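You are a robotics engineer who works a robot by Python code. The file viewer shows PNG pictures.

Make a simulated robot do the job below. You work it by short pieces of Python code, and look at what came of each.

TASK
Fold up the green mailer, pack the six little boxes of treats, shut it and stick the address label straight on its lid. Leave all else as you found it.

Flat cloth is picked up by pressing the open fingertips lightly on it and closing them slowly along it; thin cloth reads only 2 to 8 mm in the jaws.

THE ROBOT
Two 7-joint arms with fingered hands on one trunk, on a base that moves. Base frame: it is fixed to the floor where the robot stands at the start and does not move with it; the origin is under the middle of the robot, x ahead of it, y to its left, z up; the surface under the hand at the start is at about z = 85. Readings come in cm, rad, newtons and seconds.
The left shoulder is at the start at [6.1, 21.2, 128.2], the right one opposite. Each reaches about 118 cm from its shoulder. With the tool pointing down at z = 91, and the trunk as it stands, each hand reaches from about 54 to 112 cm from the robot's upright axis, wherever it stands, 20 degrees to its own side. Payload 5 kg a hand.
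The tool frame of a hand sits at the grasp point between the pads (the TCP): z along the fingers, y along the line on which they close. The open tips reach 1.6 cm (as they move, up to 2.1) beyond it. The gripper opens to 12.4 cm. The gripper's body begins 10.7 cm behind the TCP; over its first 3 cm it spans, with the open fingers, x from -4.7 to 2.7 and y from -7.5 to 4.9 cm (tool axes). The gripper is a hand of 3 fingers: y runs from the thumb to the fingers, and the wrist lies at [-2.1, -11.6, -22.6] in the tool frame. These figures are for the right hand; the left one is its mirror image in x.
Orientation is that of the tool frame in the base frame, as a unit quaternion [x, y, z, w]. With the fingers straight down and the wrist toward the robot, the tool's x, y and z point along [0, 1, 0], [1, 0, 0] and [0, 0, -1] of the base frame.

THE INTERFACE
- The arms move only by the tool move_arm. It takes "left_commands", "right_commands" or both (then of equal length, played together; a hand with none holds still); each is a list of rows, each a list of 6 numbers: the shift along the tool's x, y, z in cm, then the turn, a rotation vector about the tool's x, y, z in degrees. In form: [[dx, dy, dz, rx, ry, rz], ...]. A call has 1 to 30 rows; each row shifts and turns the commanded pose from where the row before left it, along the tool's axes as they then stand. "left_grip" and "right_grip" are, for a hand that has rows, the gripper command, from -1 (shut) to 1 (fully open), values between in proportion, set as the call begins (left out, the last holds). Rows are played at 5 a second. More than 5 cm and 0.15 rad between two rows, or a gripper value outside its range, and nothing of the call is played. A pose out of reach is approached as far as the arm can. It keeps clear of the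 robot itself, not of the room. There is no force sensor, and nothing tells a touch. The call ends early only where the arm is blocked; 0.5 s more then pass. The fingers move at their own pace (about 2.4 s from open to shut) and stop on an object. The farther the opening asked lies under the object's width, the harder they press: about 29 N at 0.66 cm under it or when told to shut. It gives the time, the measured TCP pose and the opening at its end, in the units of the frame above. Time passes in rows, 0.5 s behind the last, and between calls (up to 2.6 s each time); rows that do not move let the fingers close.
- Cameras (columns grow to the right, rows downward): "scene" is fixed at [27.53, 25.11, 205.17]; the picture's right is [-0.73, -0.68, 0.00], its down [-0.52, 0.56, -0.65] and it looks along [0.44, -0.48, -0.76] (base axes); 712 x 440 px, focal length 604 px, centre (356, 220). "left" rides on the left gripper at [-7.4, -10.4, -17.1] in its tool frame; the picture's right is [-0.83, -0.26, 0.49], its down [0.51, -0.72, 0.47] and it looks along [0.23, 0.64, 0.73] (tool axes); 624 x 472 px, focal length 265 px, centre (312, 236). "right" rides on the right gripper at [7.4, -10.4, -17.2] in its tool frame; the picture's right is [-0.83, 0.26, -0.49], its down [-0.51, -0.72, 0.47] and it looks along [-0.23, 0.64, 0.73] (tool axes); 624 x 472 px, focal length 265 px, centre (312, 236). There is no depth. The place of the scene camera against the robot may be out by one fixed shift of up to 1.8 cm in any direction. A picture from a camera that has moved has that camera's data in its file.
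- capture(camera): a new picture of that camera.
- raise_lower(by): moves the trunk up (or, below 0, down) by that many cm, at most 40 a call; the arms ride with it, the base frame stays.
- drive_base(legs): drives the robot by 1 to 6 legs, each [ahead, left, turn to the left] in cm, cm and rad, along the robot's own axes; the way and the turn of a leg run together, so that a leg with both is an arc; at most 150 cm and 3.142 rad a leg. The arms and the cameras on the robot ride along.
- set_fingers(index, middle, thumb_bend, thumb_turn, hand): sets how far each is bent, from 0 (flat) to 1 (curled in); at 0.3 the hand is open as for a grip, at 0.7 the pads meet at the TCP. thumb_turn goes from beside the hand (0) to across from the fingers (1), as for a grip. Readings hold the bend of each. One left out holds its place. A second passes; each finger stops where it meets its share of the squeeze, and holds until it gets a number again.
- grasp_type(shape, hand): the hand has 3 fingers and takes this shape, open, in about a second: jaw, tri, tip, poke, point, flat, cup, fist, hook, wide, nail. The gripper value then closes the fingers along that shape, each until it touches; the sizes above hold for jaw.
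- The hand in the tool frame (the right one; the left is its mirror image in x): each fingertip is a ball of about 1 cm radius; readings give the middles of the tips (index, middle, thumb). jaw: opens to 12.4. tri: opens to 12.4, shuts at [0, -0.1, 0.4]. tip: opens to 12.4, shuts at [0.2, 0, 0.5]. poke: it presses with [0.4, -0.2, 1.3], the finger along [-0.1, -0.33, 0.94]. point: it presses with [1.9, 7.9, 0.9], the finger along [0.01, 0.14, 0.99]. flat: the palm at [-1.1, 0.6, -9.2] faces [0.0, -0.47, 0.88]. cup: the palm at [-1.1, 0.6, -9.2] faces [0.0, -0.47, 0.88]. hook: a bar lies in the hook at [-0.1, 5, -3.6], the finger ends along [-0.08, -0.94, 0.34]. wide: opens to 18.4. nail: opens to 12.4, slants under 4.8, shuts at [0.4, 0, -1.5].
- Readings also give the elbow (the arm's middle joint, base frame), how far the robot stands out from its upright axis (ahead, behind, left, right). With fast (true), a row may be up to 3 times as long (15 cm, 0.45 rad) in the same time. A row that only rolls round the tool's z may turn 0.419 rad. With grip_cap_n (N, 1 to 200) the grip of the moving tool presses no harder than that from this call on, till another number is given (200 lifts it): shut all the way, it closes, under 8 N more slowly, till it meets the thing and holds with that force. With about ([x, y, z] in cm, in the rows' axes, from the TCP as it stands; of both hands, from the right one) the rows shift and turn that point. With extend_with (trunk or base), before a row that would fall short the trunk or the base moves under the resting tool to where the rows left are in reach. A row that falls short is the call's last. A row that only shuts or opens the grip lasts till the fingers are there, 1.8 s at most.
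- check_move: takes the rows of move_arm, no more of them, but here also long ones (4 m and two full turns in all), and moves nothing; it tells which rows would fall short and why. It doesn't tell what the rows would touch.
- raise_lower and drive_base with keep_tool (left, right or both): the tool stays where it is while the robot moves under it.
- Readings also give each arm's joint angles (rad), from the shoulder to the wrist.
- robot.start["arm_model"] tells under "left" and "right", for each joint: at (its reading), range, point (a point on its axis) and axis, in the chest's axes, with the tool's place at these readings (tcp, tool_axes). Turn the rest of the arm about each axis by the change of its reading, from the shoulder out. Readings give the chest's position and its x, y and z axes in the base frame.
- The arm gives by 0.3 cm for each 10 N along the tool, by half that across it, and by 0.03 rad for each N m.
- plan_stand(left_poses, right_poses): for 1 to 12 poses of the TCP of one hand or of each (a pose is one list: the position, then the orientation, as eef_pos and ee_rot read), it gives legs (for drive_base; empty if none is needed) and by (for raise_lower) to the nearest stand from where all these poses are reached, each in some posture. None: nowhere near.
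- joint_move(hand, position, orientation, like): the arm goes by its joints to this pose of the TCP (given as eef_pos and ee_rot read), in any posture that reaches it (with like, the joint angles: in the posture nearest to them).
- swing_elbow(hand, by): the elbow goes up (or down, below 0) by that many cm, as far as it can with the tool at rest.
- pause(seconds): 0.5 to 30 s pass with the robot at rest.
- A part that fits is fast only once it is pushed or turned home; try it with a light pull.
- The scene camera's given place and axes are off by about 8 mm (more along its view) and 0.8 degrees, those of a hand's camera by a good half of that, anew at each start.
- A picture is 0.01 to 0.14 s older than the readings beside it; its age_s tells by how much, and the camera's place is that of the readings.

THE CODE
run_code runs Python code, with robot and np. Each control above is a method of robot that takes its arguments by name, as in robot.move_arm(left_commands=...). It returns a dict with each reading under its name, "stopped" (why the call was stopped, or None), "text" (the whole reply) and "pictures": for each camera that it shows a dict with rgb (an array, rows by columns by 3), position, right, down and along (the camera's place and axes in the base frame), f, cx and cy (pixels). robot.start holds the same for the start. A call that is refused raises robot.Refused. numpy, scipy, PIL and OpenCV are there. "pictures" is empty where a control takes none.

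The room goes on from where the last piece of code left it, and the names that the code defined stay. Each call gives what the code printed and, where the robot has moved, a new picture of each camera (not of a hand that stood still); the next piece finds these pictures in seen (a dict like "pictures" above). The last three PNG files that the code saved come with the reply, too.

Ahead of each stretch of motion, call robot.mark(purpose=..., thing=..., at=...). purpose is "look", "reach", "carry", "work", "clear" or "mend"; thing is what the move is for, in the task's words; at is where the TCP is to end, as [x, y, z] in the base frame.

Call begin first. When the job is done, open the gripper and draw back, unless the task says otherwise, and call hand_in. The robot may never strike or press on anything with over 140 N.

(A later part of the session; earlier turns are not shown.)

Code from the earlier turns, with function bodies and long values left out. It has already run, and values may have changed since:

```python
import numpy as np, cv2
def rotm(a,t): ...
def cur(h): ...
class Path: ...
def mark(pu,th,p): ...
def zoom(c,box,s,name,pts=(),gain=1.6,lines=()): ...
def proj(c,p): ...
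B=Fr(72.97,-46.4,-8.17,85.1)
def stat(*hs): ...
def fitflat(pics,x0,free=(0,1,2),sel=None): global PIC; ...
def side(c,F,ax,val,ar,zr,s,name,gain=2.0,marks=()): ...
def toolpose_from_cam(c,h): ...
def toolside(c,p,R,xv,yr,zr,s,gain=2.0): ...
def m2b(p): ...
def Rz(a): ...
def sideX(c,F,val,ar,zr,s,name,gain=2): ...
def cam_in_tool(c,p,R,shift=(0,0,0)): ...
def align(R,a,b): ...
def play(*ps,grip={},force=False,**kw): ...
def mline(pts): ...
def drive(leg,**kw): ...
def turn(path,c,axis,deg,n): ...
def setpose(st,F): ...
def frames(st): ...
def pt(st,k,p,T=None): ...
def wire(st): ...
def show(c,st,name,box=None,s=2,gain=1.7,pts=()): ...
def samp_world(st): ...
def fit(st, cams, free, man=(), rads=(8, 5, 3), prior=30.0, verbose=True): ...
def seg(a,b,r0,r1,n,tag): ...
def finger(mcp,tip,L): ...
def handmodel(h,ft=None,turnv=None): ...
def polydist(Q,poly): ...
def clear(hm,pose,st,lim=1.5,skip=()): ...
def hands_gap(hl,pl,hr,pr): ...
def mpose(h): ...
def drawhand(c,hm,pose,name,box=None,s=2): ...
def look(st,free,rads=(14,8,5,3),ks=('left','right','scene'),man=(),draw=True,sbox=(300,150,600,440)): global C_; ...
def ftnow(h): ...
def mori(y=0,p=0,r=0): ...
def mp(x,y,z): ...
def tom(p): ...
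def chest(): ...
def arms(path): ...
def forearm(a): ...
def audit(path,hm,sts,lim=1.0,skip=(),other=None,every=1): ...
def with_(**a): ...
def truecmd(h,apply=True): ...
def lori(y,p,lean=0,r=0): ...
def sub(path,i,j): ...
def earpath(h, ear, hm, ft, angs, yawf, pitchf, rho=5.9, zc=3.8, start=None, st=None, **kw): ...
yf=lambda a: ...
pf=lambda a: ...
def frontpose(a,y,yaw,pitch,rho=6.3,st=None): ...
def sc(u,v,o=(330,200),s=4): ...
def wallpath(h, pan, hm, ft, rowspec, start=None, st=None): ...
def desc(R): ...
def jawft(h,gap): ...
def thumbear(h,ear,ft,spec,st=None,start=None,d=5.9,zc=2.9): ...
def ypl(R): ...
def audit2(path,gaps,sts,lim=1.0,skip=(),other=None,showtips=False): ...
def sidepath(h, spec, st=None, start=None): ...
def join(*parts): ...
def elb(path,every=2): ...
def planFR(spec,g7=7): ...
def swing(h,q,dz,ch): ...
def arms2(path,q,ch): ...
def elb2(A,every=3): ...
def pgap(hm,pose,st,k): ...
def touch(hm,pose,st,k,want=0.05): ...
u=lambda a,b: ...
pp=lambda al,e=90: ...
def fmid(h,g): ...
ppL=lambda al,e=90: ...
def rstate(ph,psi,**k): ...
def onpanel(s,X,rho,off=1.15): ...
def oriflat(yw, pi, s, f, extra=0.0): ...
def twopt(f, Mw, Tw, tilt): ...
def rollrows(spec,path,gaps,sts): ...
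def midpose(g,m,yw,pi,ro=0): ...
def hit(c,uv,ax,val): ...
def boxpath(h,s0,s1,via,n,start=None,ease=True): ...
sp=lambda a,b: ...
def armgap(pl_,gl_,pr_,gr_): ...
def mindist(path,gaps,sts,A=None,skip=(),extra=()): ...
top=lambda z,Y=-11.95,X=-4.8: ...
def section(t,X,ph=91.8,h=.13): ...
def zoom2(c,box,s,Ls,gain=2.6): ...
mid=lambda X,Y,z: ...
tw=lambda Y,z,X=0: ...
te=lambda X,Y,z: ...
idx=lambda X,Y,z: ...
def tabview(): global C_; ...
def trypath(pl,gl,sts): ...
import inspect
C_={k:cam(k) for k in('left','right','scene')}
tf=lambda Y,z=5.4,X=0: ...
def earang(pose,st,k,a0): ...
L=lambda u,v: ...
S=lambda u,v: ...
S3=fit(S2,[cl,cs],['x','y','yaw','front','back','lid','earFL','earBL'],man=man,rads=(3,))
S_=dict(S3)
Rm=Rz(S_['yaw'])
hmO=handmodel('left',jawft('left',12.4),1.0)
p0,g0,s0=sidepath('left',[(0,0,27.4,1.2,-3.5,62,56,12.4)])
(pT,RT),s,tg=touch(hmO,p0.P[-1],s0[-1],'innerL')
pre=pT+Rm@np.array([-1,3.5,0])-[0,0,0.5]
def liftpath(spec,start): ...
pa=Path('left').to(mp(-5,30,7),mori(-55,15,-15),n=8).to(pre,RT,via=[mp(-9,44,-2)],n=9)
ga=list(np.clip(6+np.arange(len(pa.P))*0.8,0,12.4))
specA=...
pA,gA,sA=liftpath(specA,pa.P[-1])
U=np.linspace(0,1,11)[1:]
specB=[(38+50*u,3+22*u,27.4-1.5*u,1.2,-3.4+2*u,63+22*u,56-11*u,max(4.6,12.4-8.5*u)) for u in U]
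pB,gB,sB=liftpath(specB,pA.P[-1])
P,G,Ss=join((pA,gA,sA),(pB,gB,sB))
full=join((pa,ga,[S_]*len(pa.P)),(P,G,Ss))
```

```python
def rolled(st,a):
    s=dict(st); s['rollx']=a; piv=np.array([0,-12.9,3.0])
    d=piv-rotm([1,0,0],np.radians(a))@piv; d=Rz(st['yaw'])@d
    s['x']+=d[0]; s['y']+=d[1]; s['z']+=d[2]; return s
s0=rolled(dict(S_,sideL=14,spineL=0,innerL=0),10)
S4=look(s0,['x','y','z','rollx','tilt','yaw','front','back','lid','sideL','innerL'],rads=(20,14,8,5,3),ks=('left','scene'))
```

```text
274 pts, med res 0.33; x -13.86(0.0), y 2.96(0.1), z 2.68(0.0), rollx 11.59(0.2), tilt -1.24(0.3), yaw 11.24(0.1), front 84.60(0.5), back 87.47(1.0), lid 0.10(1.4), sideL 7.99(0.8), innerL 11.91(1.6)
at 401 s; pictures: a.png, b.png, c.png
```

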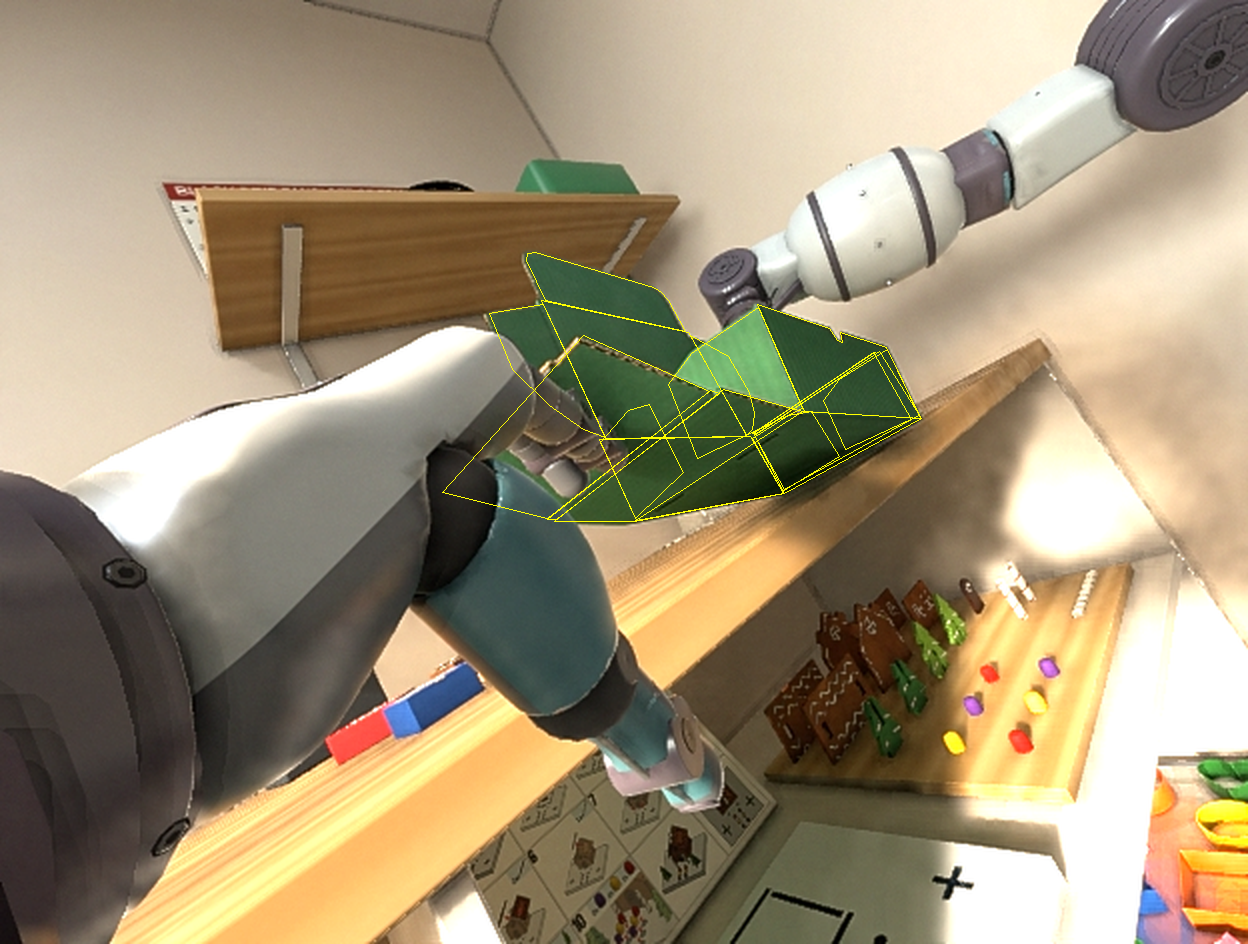

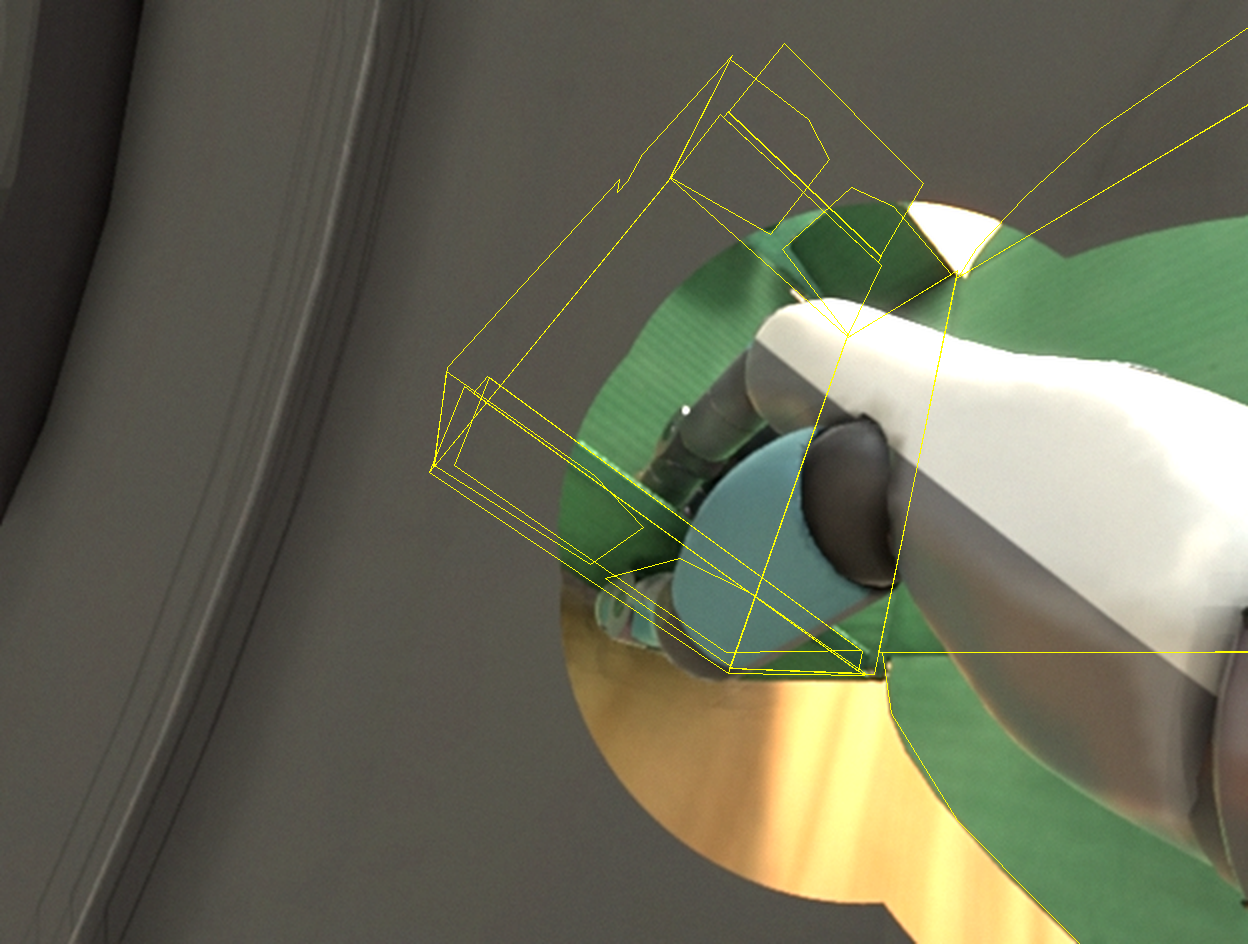

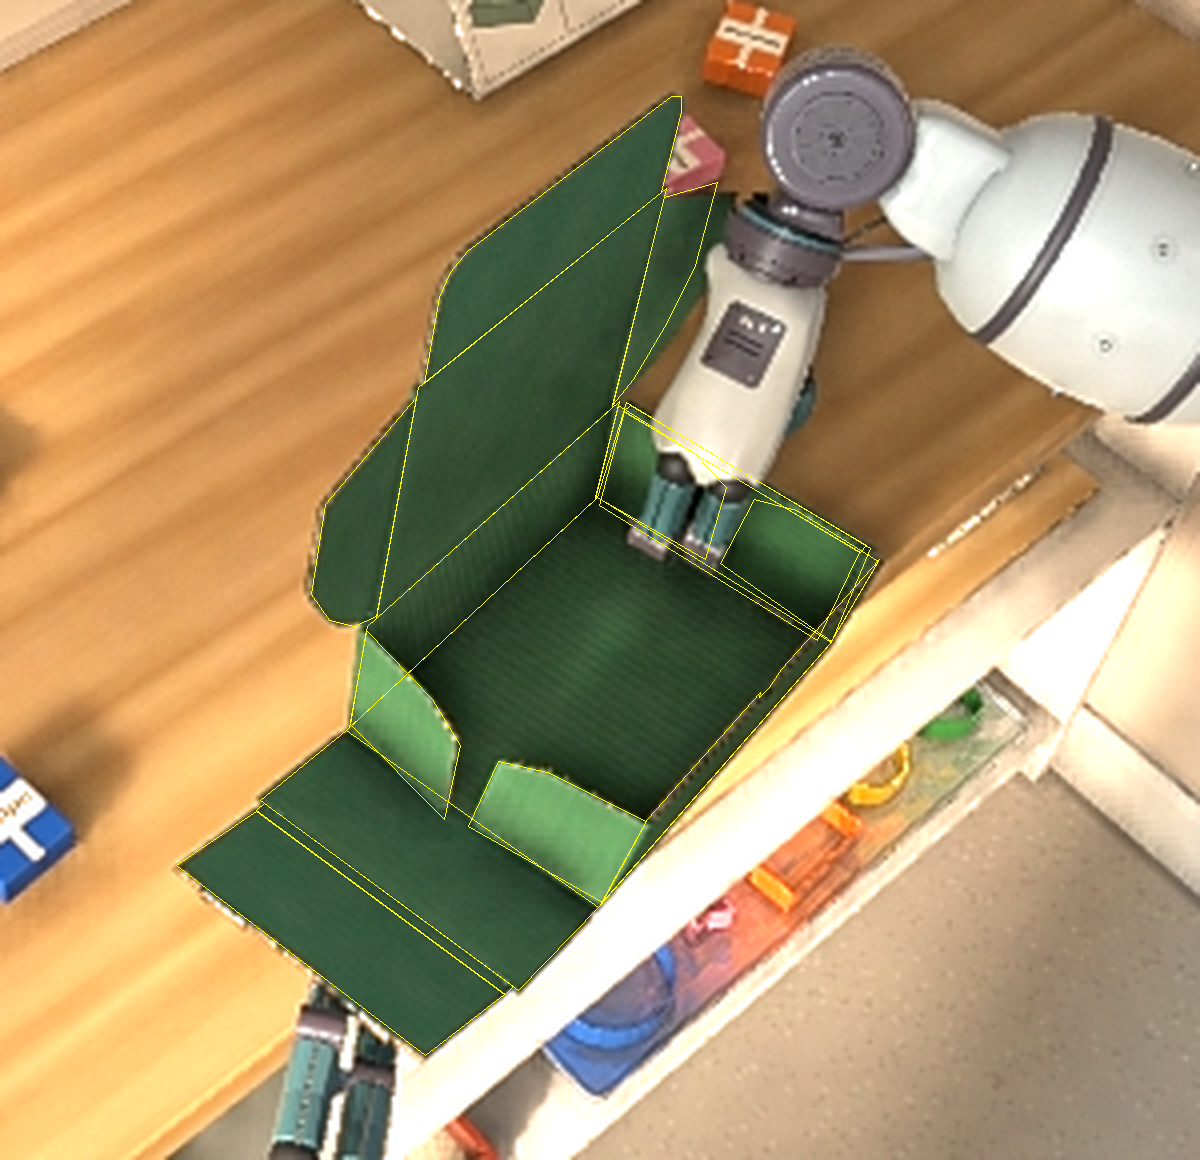

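```python
cl,cs,cr=C_['left'],C_['scene'],C_['right']
zoom(cs,(340,295,480,420),8,'a.png',(),2.2,())
zoom(cl,(255,140,425,280),7,'b.png',(),2.2,())
zoom(cr,(340,85,510,200),7,'c.png',(),2.2,())
stat()
```

```text
left tcp [-23.66  30.2    2.34] dev [ 0.16 -0.01 -0.27] rot dev [-0.18 -0.08 -0.14] gap 11.74 [0.3, 0.3, 0.34, 0.97]
   tips [[-21.83, 26.26, 7.93], [-19.81, 27.66, 7.94], [-25.99, 33.26, -3.79]] elbow [-81.  56.  10.] q [-0.04  0.57  0.01  1.85  2.24 -0.79 -1.68]
right tcp [-10.47  -9.1    2.96] dev [ 0.07 -0.08 -0.24] rot dev [-0.02  0.11  0.27] gap 0.99 [0.7, 0.7, 0.68, 1.0]
   tips [[-11.76, -8.14, 2.67], [-9.35, -7.58, 2.67], [-10.02, -10.4, 2.65]] elbow [-45. -36.  18.] q [ 0.89  0.56 -0.58  1.49  1.42 -1.66 -1.32]
at 401 s; pictures: a.png, b.png, c.png
```

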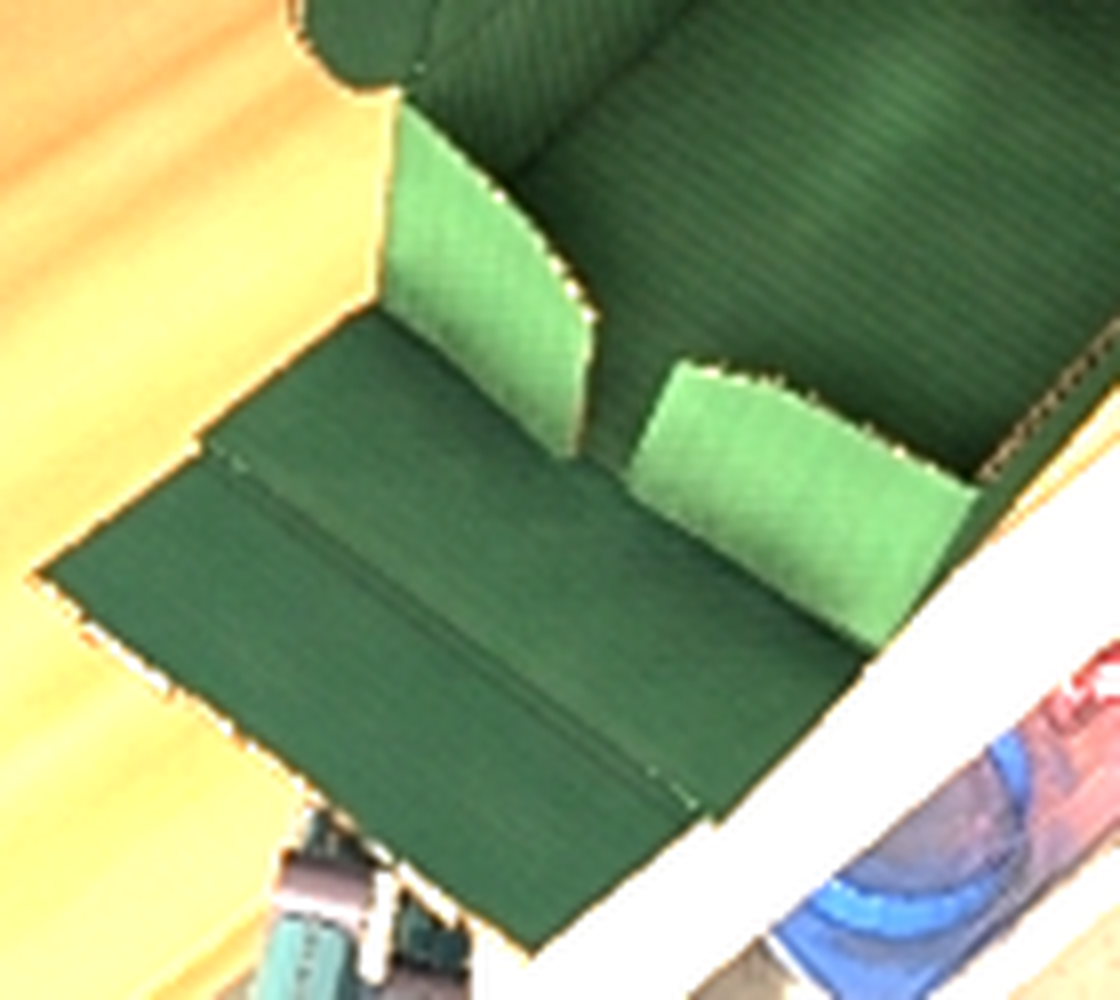

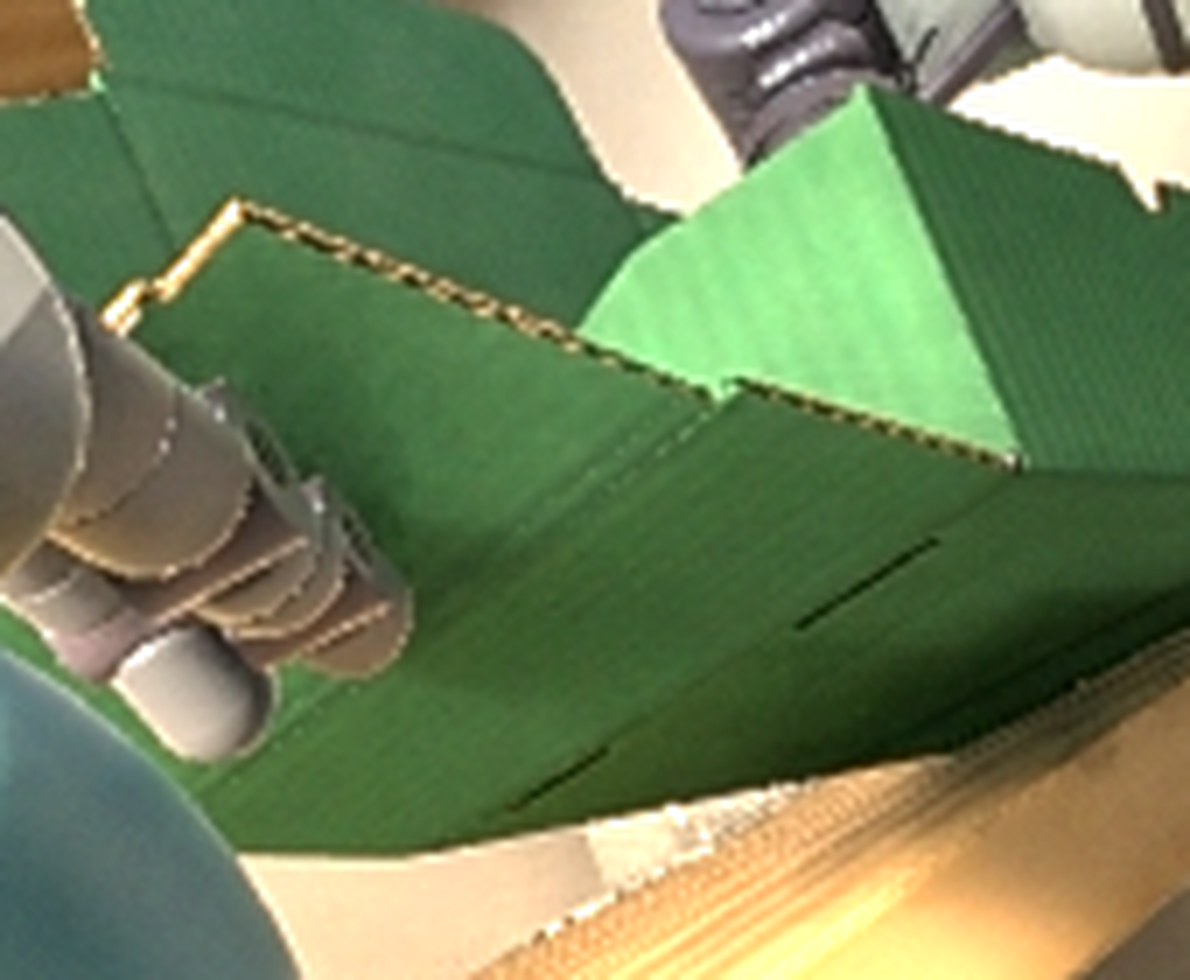

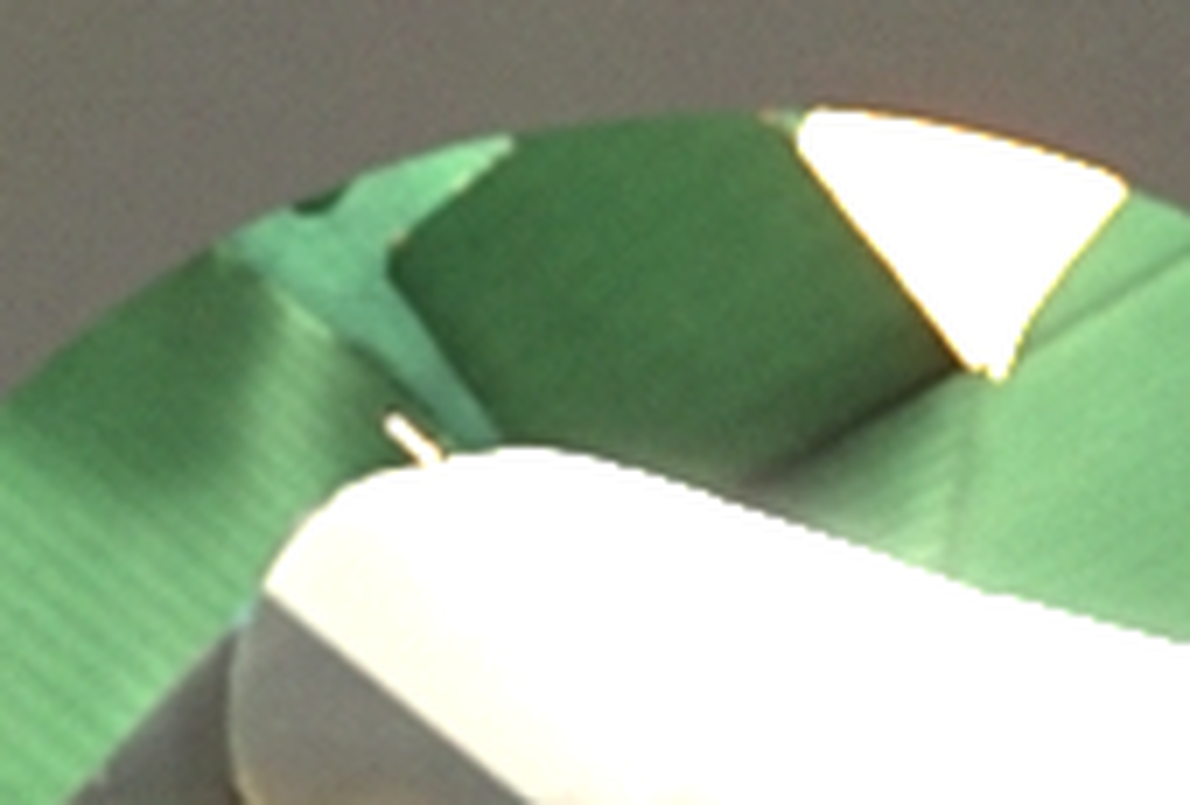

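```python
L=lambda u,v:np.array([255+u/7,140+v/7]); S=lambda u,v:np.array([340+u/8,295+v/8]); Rr=lambda u,v:np.array([340+u/7,85+v/7])
man=[(cl,'innerL',(-7.55,28.95),L(240,203)),(cl,'innerL',(-7.8,21.35),L(708,398)),(cl,'sideL',(-8.15,20.6),L(737,382)),(cl,'base',(-8.15,12.75),L(1018,465)),(cl,'front',(-15.9,12.5),L(866,86)),(cl,'base',(8.15,12.75),L(400,856)),
(cs,'innerL',(7.55,28.95),S(32,574)),(cs,'innerL',(-7.55,28.95),S(532,960)),(cs,'sideL',(8.15,20.6),S(197,440)),(cs,'sideL',(-8.15,20.6),S(718,827)),(cs,'base',(8.15,12.75),S(378,300)),(cs,'base',(-8.15,12.75),S(875,658)),
(cs,'earBL',(8.4,20.2),S(572,457)),(cs,'earBL',(14.2,20.2),S(594,318)),(cs,'earFL',(-8.4,20.2),S(627,488)),(cs,'earFL',(-14.2,20.2),S(681,362)),(cr,'earBL',(8.4,20.2),Rr(386,262))]
S5=fit(S4,[cl,cs],['x','y','z','rollx','tilt','yaw','front','back','lid','sideL','innerL','earFL','earBL'],man=man,rads=(3,3))
for c,k,p,uv in man: print(k,p,(proj(c,B.w(pt(S5,k,p)))-uv).round(1))
T=frames(S5)
for k,p in (('earFL',(-8.4,20.2)),('earBL',(8.4,20.2))):
    P=pt(S5,k,p); print(k,'in base',((P-T['base'][1])@T['base'][0]).round(2),'in side',((P-T['sideL'][1])@T['sideL'][0]).round(2))
print('right edge z',pt(S5,'base',[(8.15,-12.75),(-8.15,-12.75)]).round(2))
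print(clear(handmodel('left',ftnow('left'),1.0),mpose('left'),S5,2))
print(clear(handmodel('right',ftnow('right'),1.0),mpose('right'),S5,2))
print(ftnow('left'))
```

```text
267 pts, med res 0.32; x -13.83(0.0), y 2.93(0.0), z 2.72(0.0), rollx 11.45(0.1), tilt -1.14(0.2), yaw 11.27(0.1), front 84.42(0.4), back 84.46(0.7), lid 4.20(0.9), sideL 7.51(0.6), innerL 12.21(1.0), earFL 79.39(1.0), earBL 76.36(1.1)
innerL (-7.55, 28.95) [ 2.9 -0.1]
innerL (-7.8, 21.35) [-0.8 -0.3]
sideL (-8.15, 20.6) [2.1 1.2]
base (-8.15, 12.75) [ 0.7 -0.5]
front (-15.9, 12.5) [0.  0.1]
base (8.15, 12.75) [ 5.1 -1.7]
innerL (7.55, 28.95) [0.1 0. ]
innerL (-7.55, 28.95) [-0.3 -0.7]
sideL (8.15, 20.6) [0.4 0.2]
sideL (-8.15, 20.6) [-0.1 -0.6]
base (8.15, 12.75) [-0.5 -0.1]
base (-8.15, 12.75) [ 0.2 -0.5]
earBL (8.4, 20.2) [-0.4  1.3]
earBL (14.2, 20.2) [-0.3 -0.5]
earFL (-8.4, 20.2) [-0.9  0.1]
earFL (-14.2, 20.2) [-0.1 -0.3]
earBL (8.4, 20.2) [-1.8  0.7]
earFL in base [-0.64 13.92  0.98] in side [-0.64 14.04  0.82]
earBL in base [ 0.73 14.32  0.97] in side [ 0.73 14.43  0.76]
right edge z [[ -3.44  -7.74   0.02]
 [-19.43 -10.93   0.35]]
innerL/index2 0.6 innerL/index3 0.6 innerL/index1 0.9 innerL/indexT 0.9 innerL/middle2 0.9 innerL/middle3 0.9 innerL/middleT 1.4 innerL/middle1 1.6
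sideR/thumbT -0.4 earBR/thumbT -0.2 innerR/indexT -0.0 innerR/middleT -0.0 sideR/thumb3 0.1 innerR/thumbT 0.3 earBR/thumb3 0.4 earBR/middleT 0.5
[[-0.91  7.15  0.33]
 [ 1.55  7.29  0.35]
 [ 0.05 -7.11  0.06]]
at 404 s; pictures: scene
```

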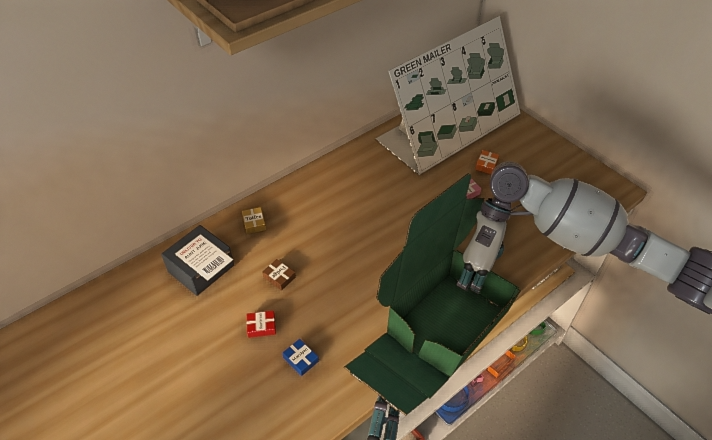

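```python
pr0,Rr0=cur('right'); E=Rm.T@Rr0; print(E.round(2))
Sflat=dict(S5,rollx=0,tilt=0,z=0.1)
e=pt(S5,'base',(0,-12.75)); c0=e[:2]+Rz(S5['yaw'])[:2,1]*12.75; Sflat.update(x=c0[0],y=c0[1],sideL=28,innerL=6,spineL=6)
S_=dict(Sflat); Rm=Rz(S_['yaw']); print(S_['x'],S_['y'],S_['yaw'],tom(pr0))
fR=jawft('right',12.4); hR=handmodel('right',fR,1.0)
for sh in (0,1,2,3):
    p=pr0+Rm@[0,sh,0]; t=fR@Rr0.T+p; p[2]+=1.3-t[:2,2].min(); t=fR@Rr0.T+p
    print(sh,tom(p).round(2),tom(t).round(2).tolist(),clear(hR,(p,Rr0),Sflat,2.5))
    pu=p+[0,0,2.8]; print('   up',clear(hR,(pu,Rr0),S5,2.5))
```

```text
[[-0.99 -0.11  0.  ]
 [-0.11  0.99  0.  ]
 [ 0.    0.   -1.  ]]
-13.926468844760373 3.1683387472819557 11.265125641834578 [  0.94 -12.62   3.2 ]
0 [  0.94 -12.62   1.77] [[-0.63, -5.63, 1.4], [1.85, -5.3, 1.3], [1.52, -19.75, 1.52]] base/middleT 0.1 base/indexT 0.2 base/middle3 1.2 base/index3 1.3 flapR/flange 1.9 flapR/wrist 2.0 base/index2 2.3 base/middle2 2.3
   up base/middleT 1.3 base/indexT 1.4 base/middle3 2.4 flapR/flange 2.4 base/index3 2.5
1 [  0.94 -11.62   1.77] [[-0.63, -4.63, 1.4], [1.85, -4.3, 1.3], [1.52, -18.75, 1.52]] base/middleT 0.1 base/indexT 0.2 base/middle3 1.2 base/index3 1.3 flapR/wrist 1.4 flapR/flange 1.8 sideR/thumb1 2.1 spineR/thumb1 2.1
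   up base/middleT 1.1 base/indexT 1.2 sideR/thumb2 2.1 spineR/thumb2 2.1 base/middle3 2.2 tuck/wrist 2.2 base/index3 2.3 flapR/flange 2.3
2 [  0.94 -10.62   1.77] [[-0.63, -3.63, 1.4], [1.85, -3.3, 1.3], [1.52, -17.75, 1.52]] base/middleT 0.1 base/indexT 0.2 flapR/wrist 0.8 base/middle3 1.2 base/index3 1.3 sideR/thumb1 1.3 spineR/thumb1 1.3 sideR/thumb2 1.6
   up base/middleT 0.9 base/indexT 1.0 sideR/thumb2 1.2 spineR/thumb2 1.2 sideR/thumb3 1.6 spineR/thumb3 1.6 tuck/wrist 1.6 innerR/thumb2 1.8
3 [ 0.94 -9.62  1.77] [[-0.63, -2.63, 1.4], [1.85, -2.3, 1.3], [1.52, -16.75, 1.52]] base/middleT 0.1 base/indexT 0.2 flapR/wrist 0.4 sideR/thumb1 0.4 spineR/thumb1 0.4 sideR/thumb2 0.7 spineR/thumb2 0.7 earBR/thumb1 1.0
   up sideR/thumb2 0.3 spineR/thumb2 0.3 sideR/thumb3 0.6 spineR/thumb3 0.6 base/middleT 0.7 base/indexT 0.8 innerR/thumb2 0.9 tuck/wrist 0.9
at 404 s; pictures: none, as the robot has not moved
```

```python
pr=Path('right').wait(2).to(pr0+[0,0,1.3],n=2).to(pr0+Rm@[0,0.4,1.3],n=5).to(np.r_[(pr0+Rm@[0,0.5,0])[:2],1.52],n=4)
mark('mend','base of the green mailer',pr.P[-1][0])
play(pr,grip={'right':1}); stat()
S6=look(dict(Sflat,sideL=24),['x','y','z','rollx','yaw','front','back','lid','sideL','innerL','spineL'],rads=(20,14,8,5,3),ks=('left','scene'))
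```

```text
left tcp [-23.71  30.22   2.29] dev [ 0.11  0.   -0.32] rot dev [-0.21 -0.26 -0.2 ] gap 11.64 [0.31, 0.3, 0.34, 0.97]
   tips [[-21.97, 26.32, 7.98], [-19.8, 27.68, 8.05], [-26.02, 33.27, -3.85]] elbow [-81.  56.  10.] q [-0.04  0.57  0.01  1.84  2.24 -0.79 -1.69]
right tcp [-10.42  -8.65   1.94] dev [ 0.22 -0.12  0.42] rot dev [ 0.14 -0.09  0.05] gap 11.34 [0.3, 0.29, 0.36, 0.97]
   tips [[-13.31, -2.1, 1.58], [-11.03, -1.17, 1.37], [-8.59, -15.2, 1.79]] elbow [-46. -36.  18.] q [ 0.88  0.55 -0.58  1.48  1.41 -1.64 -1.33]
256 pts, med res 0.66; x -13.79(0.1), y 3.00(0.1), z -0.03(0.0), rollx 0.59(0.1), yaw 11.07(0.2), front 79.43(0.9), back 90.90(0.7), lid -8.97(1.0), sideL 5.46(0.5), innerL 5.72(8.1), spineL 46.02(7.7)
at 415 s; pictures: scene, right, a.png, b.png, c.png
```

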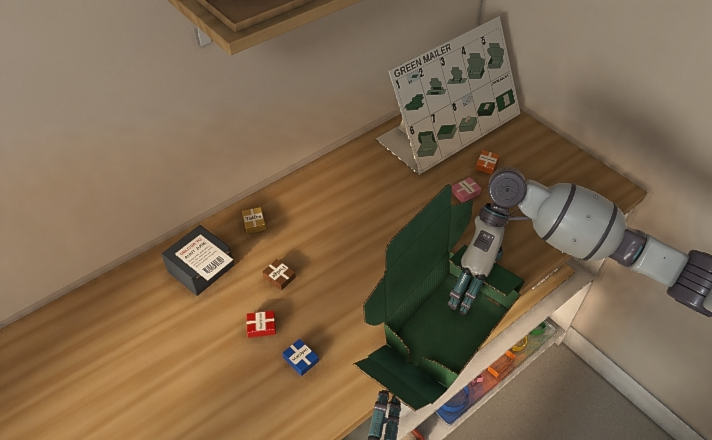

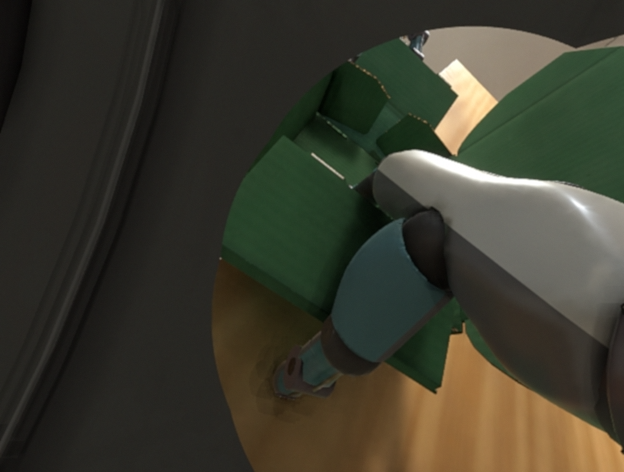

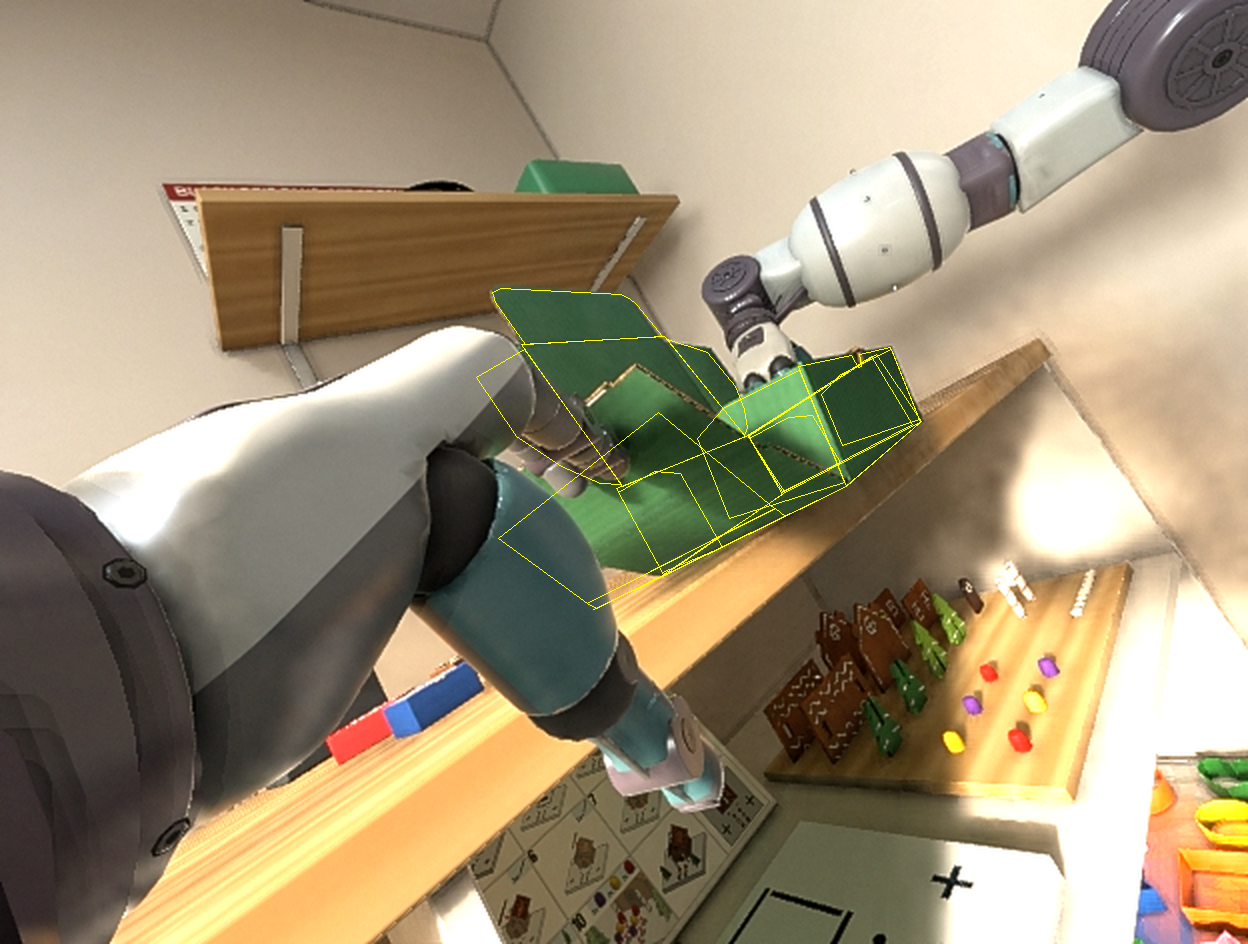

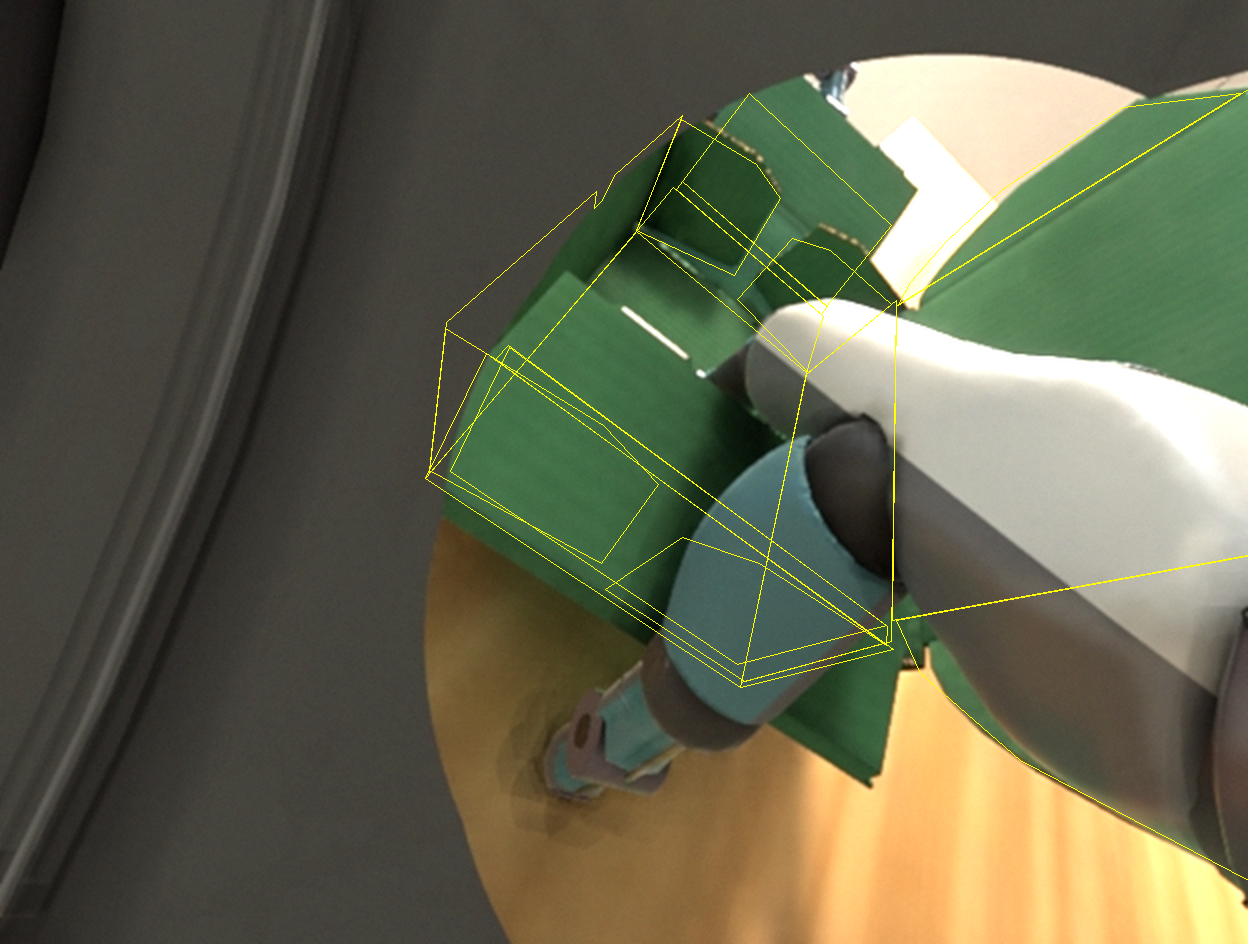

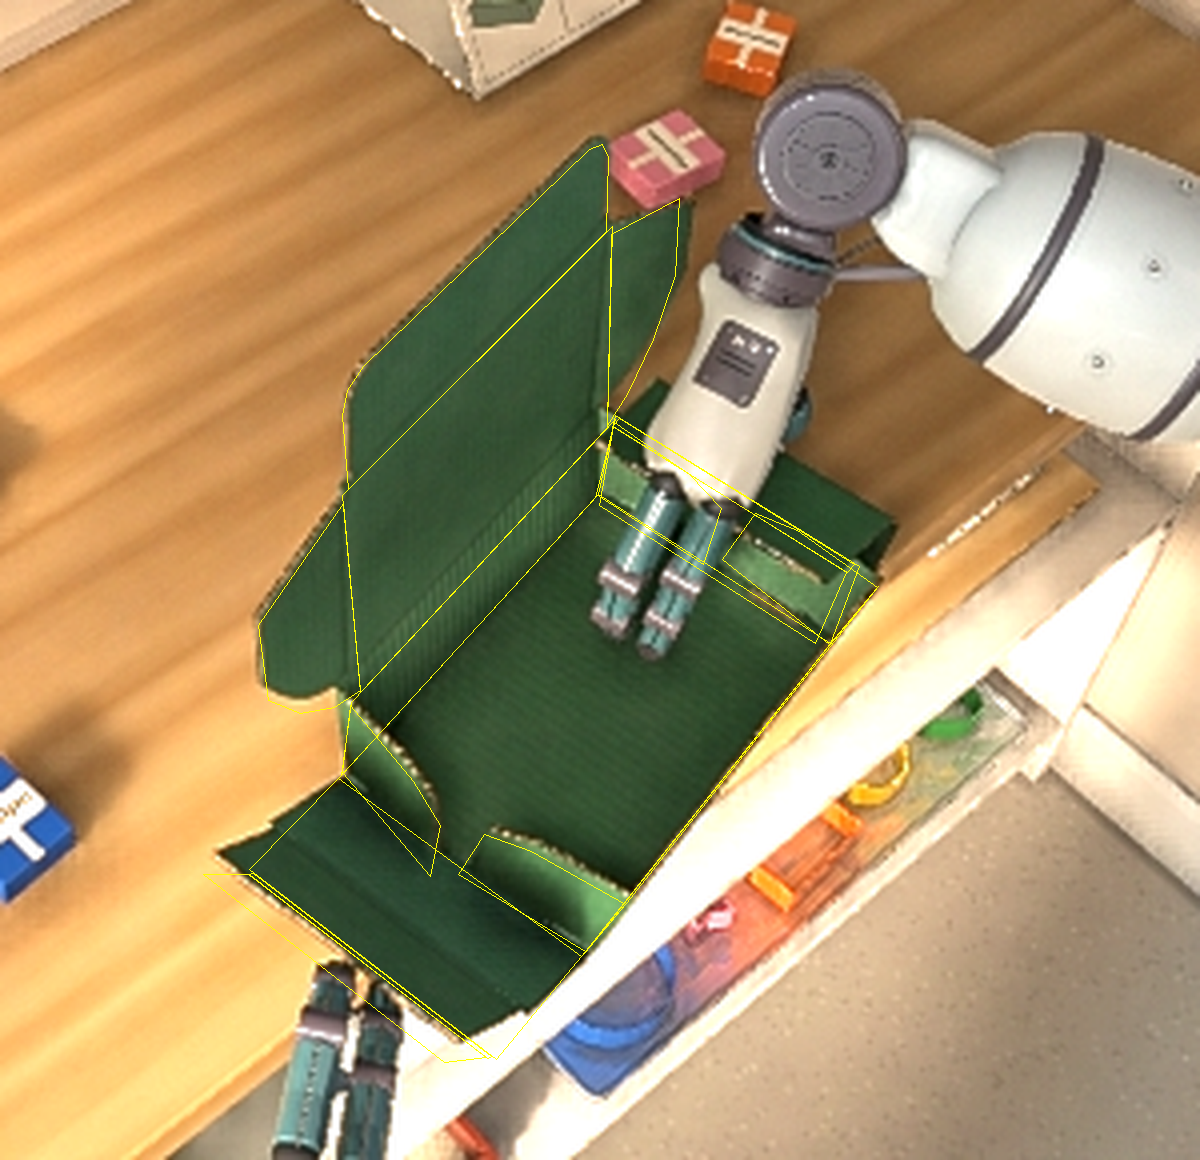

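```python
cl,cs,cr=C_['left'],C_['scene'],C_['right']
L=lambda u,v:np.array([u/2,v/2]); S=lambda u,v:np.array([300+u/4,150+v/4])
man=[(cl,'innerL',(-7.55,28.95),L(637,366)),(cl,'base',(-8.15,12.75),L(846,484)),(cl,'front',(-15.9,12.5),L(803,366)),
(cs,'innerL',(7.55,28.95),S(217,851)),(cs,'innerL',(-7.55,28.95),S(462,1040)),(cs,'sideL',(8.15,20.6),S(272,822)),(cs,'sideL',(-8.15,20.6),S(530,1012)),(cs,'base',(8.15,12.75),S(343,776)),
(cs,'sideR',(-8.15,-20.6),S(897,523)),(cs,'sideR',(8.15,-20.6),S(660,378)),(cr,'sideR',(8.15,-20.6),L(872,786)),(cr,'innerR',(-7.55,-28.95),L(567,270)),(cs,'back',(16.05,12.5),S(337,688))]
s0=dict(S6,z=0.1,rollx=0,sideL=33,spineL=8,innerL=8,back=83,lid=0,sideR=62,spineR=60,innerR=60)
S7=fit(s0,[cl,cs],['x','y','yaw','front','back','lid','sideL','innerL','sideR','innerR'],man=man,rads=(0,6,3))
for c,k,p,uv in man: print(k,p,(proj(c,B.w(pt(S7,k,p)))-uv).round(1))
show(cl,S7,'a.png',(230,130,480,330),5); show(cr,S7,'b.png'); show(cs,S7,'c.png',(330,170,550,430),5)
print(clear(handmodel('left',ftnow('left'),1.0),mpose('left'),S7,2))
print(clear(handmodel('right',ftnow('right'),1.0),mpose('right'),S7,2))
```

```text
288 pts, med res 0.55; x -13.80(0.0), y 2.47(0.0), yaw 11.50(0.1), front 80.59(0.5), back 82.59(0.9), lid 1.99(1.2), sideL 30.82(0.8), innerL 10.10(1.6), sideR 59.98(0.5), innerR 45.62(0.7)
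innerL (-7.55, 28.95) [ 3.5 -1.5]
base (-8.15, 12.75) [ 2.3 -0.3]
front (-15.9, 12.5) [-0.5 -0.3]
innerL (7.55, 28.95) [-0.6 -0.2]
innerL (-7.55, 28.95) [-0.4 -0.7]
sideL (8.15, 20.6) [0.2 0.6]
sideL (-8.15, 20.6) [-1.1  0.3]
base (8.15, 12.75) [ 1.  -0.3]
sideR (-8.15, -20.6) [-0.3  0.5]
sideR (8.15, -20.6) [-1.4  0.5]
sideR (8.15, -20.6) [-0.8  0.2]
innerR (-7.55, -28.95) [4.3 0.4]
back (16.05, 12.5) [1.1 0. ]
innerL/indexT 0.3 innerL/index3 0.5 innerL/index2 0.6 innerL/middleT 0.9 innerL/middle3 1.1 innerL/middle2 1.4
sideR/thumb2 -0.8 spineR/thumb2 -0.8 innerR/thumb2 -0.6 innerR/thumb1 -0.4 spineR/thumb1 -0.4 base/middleT -0.2 base/indexT -0.1 sideR/thumb1 0.2
at 417 s; pictures: scene, a.png, b.png, c.png
```

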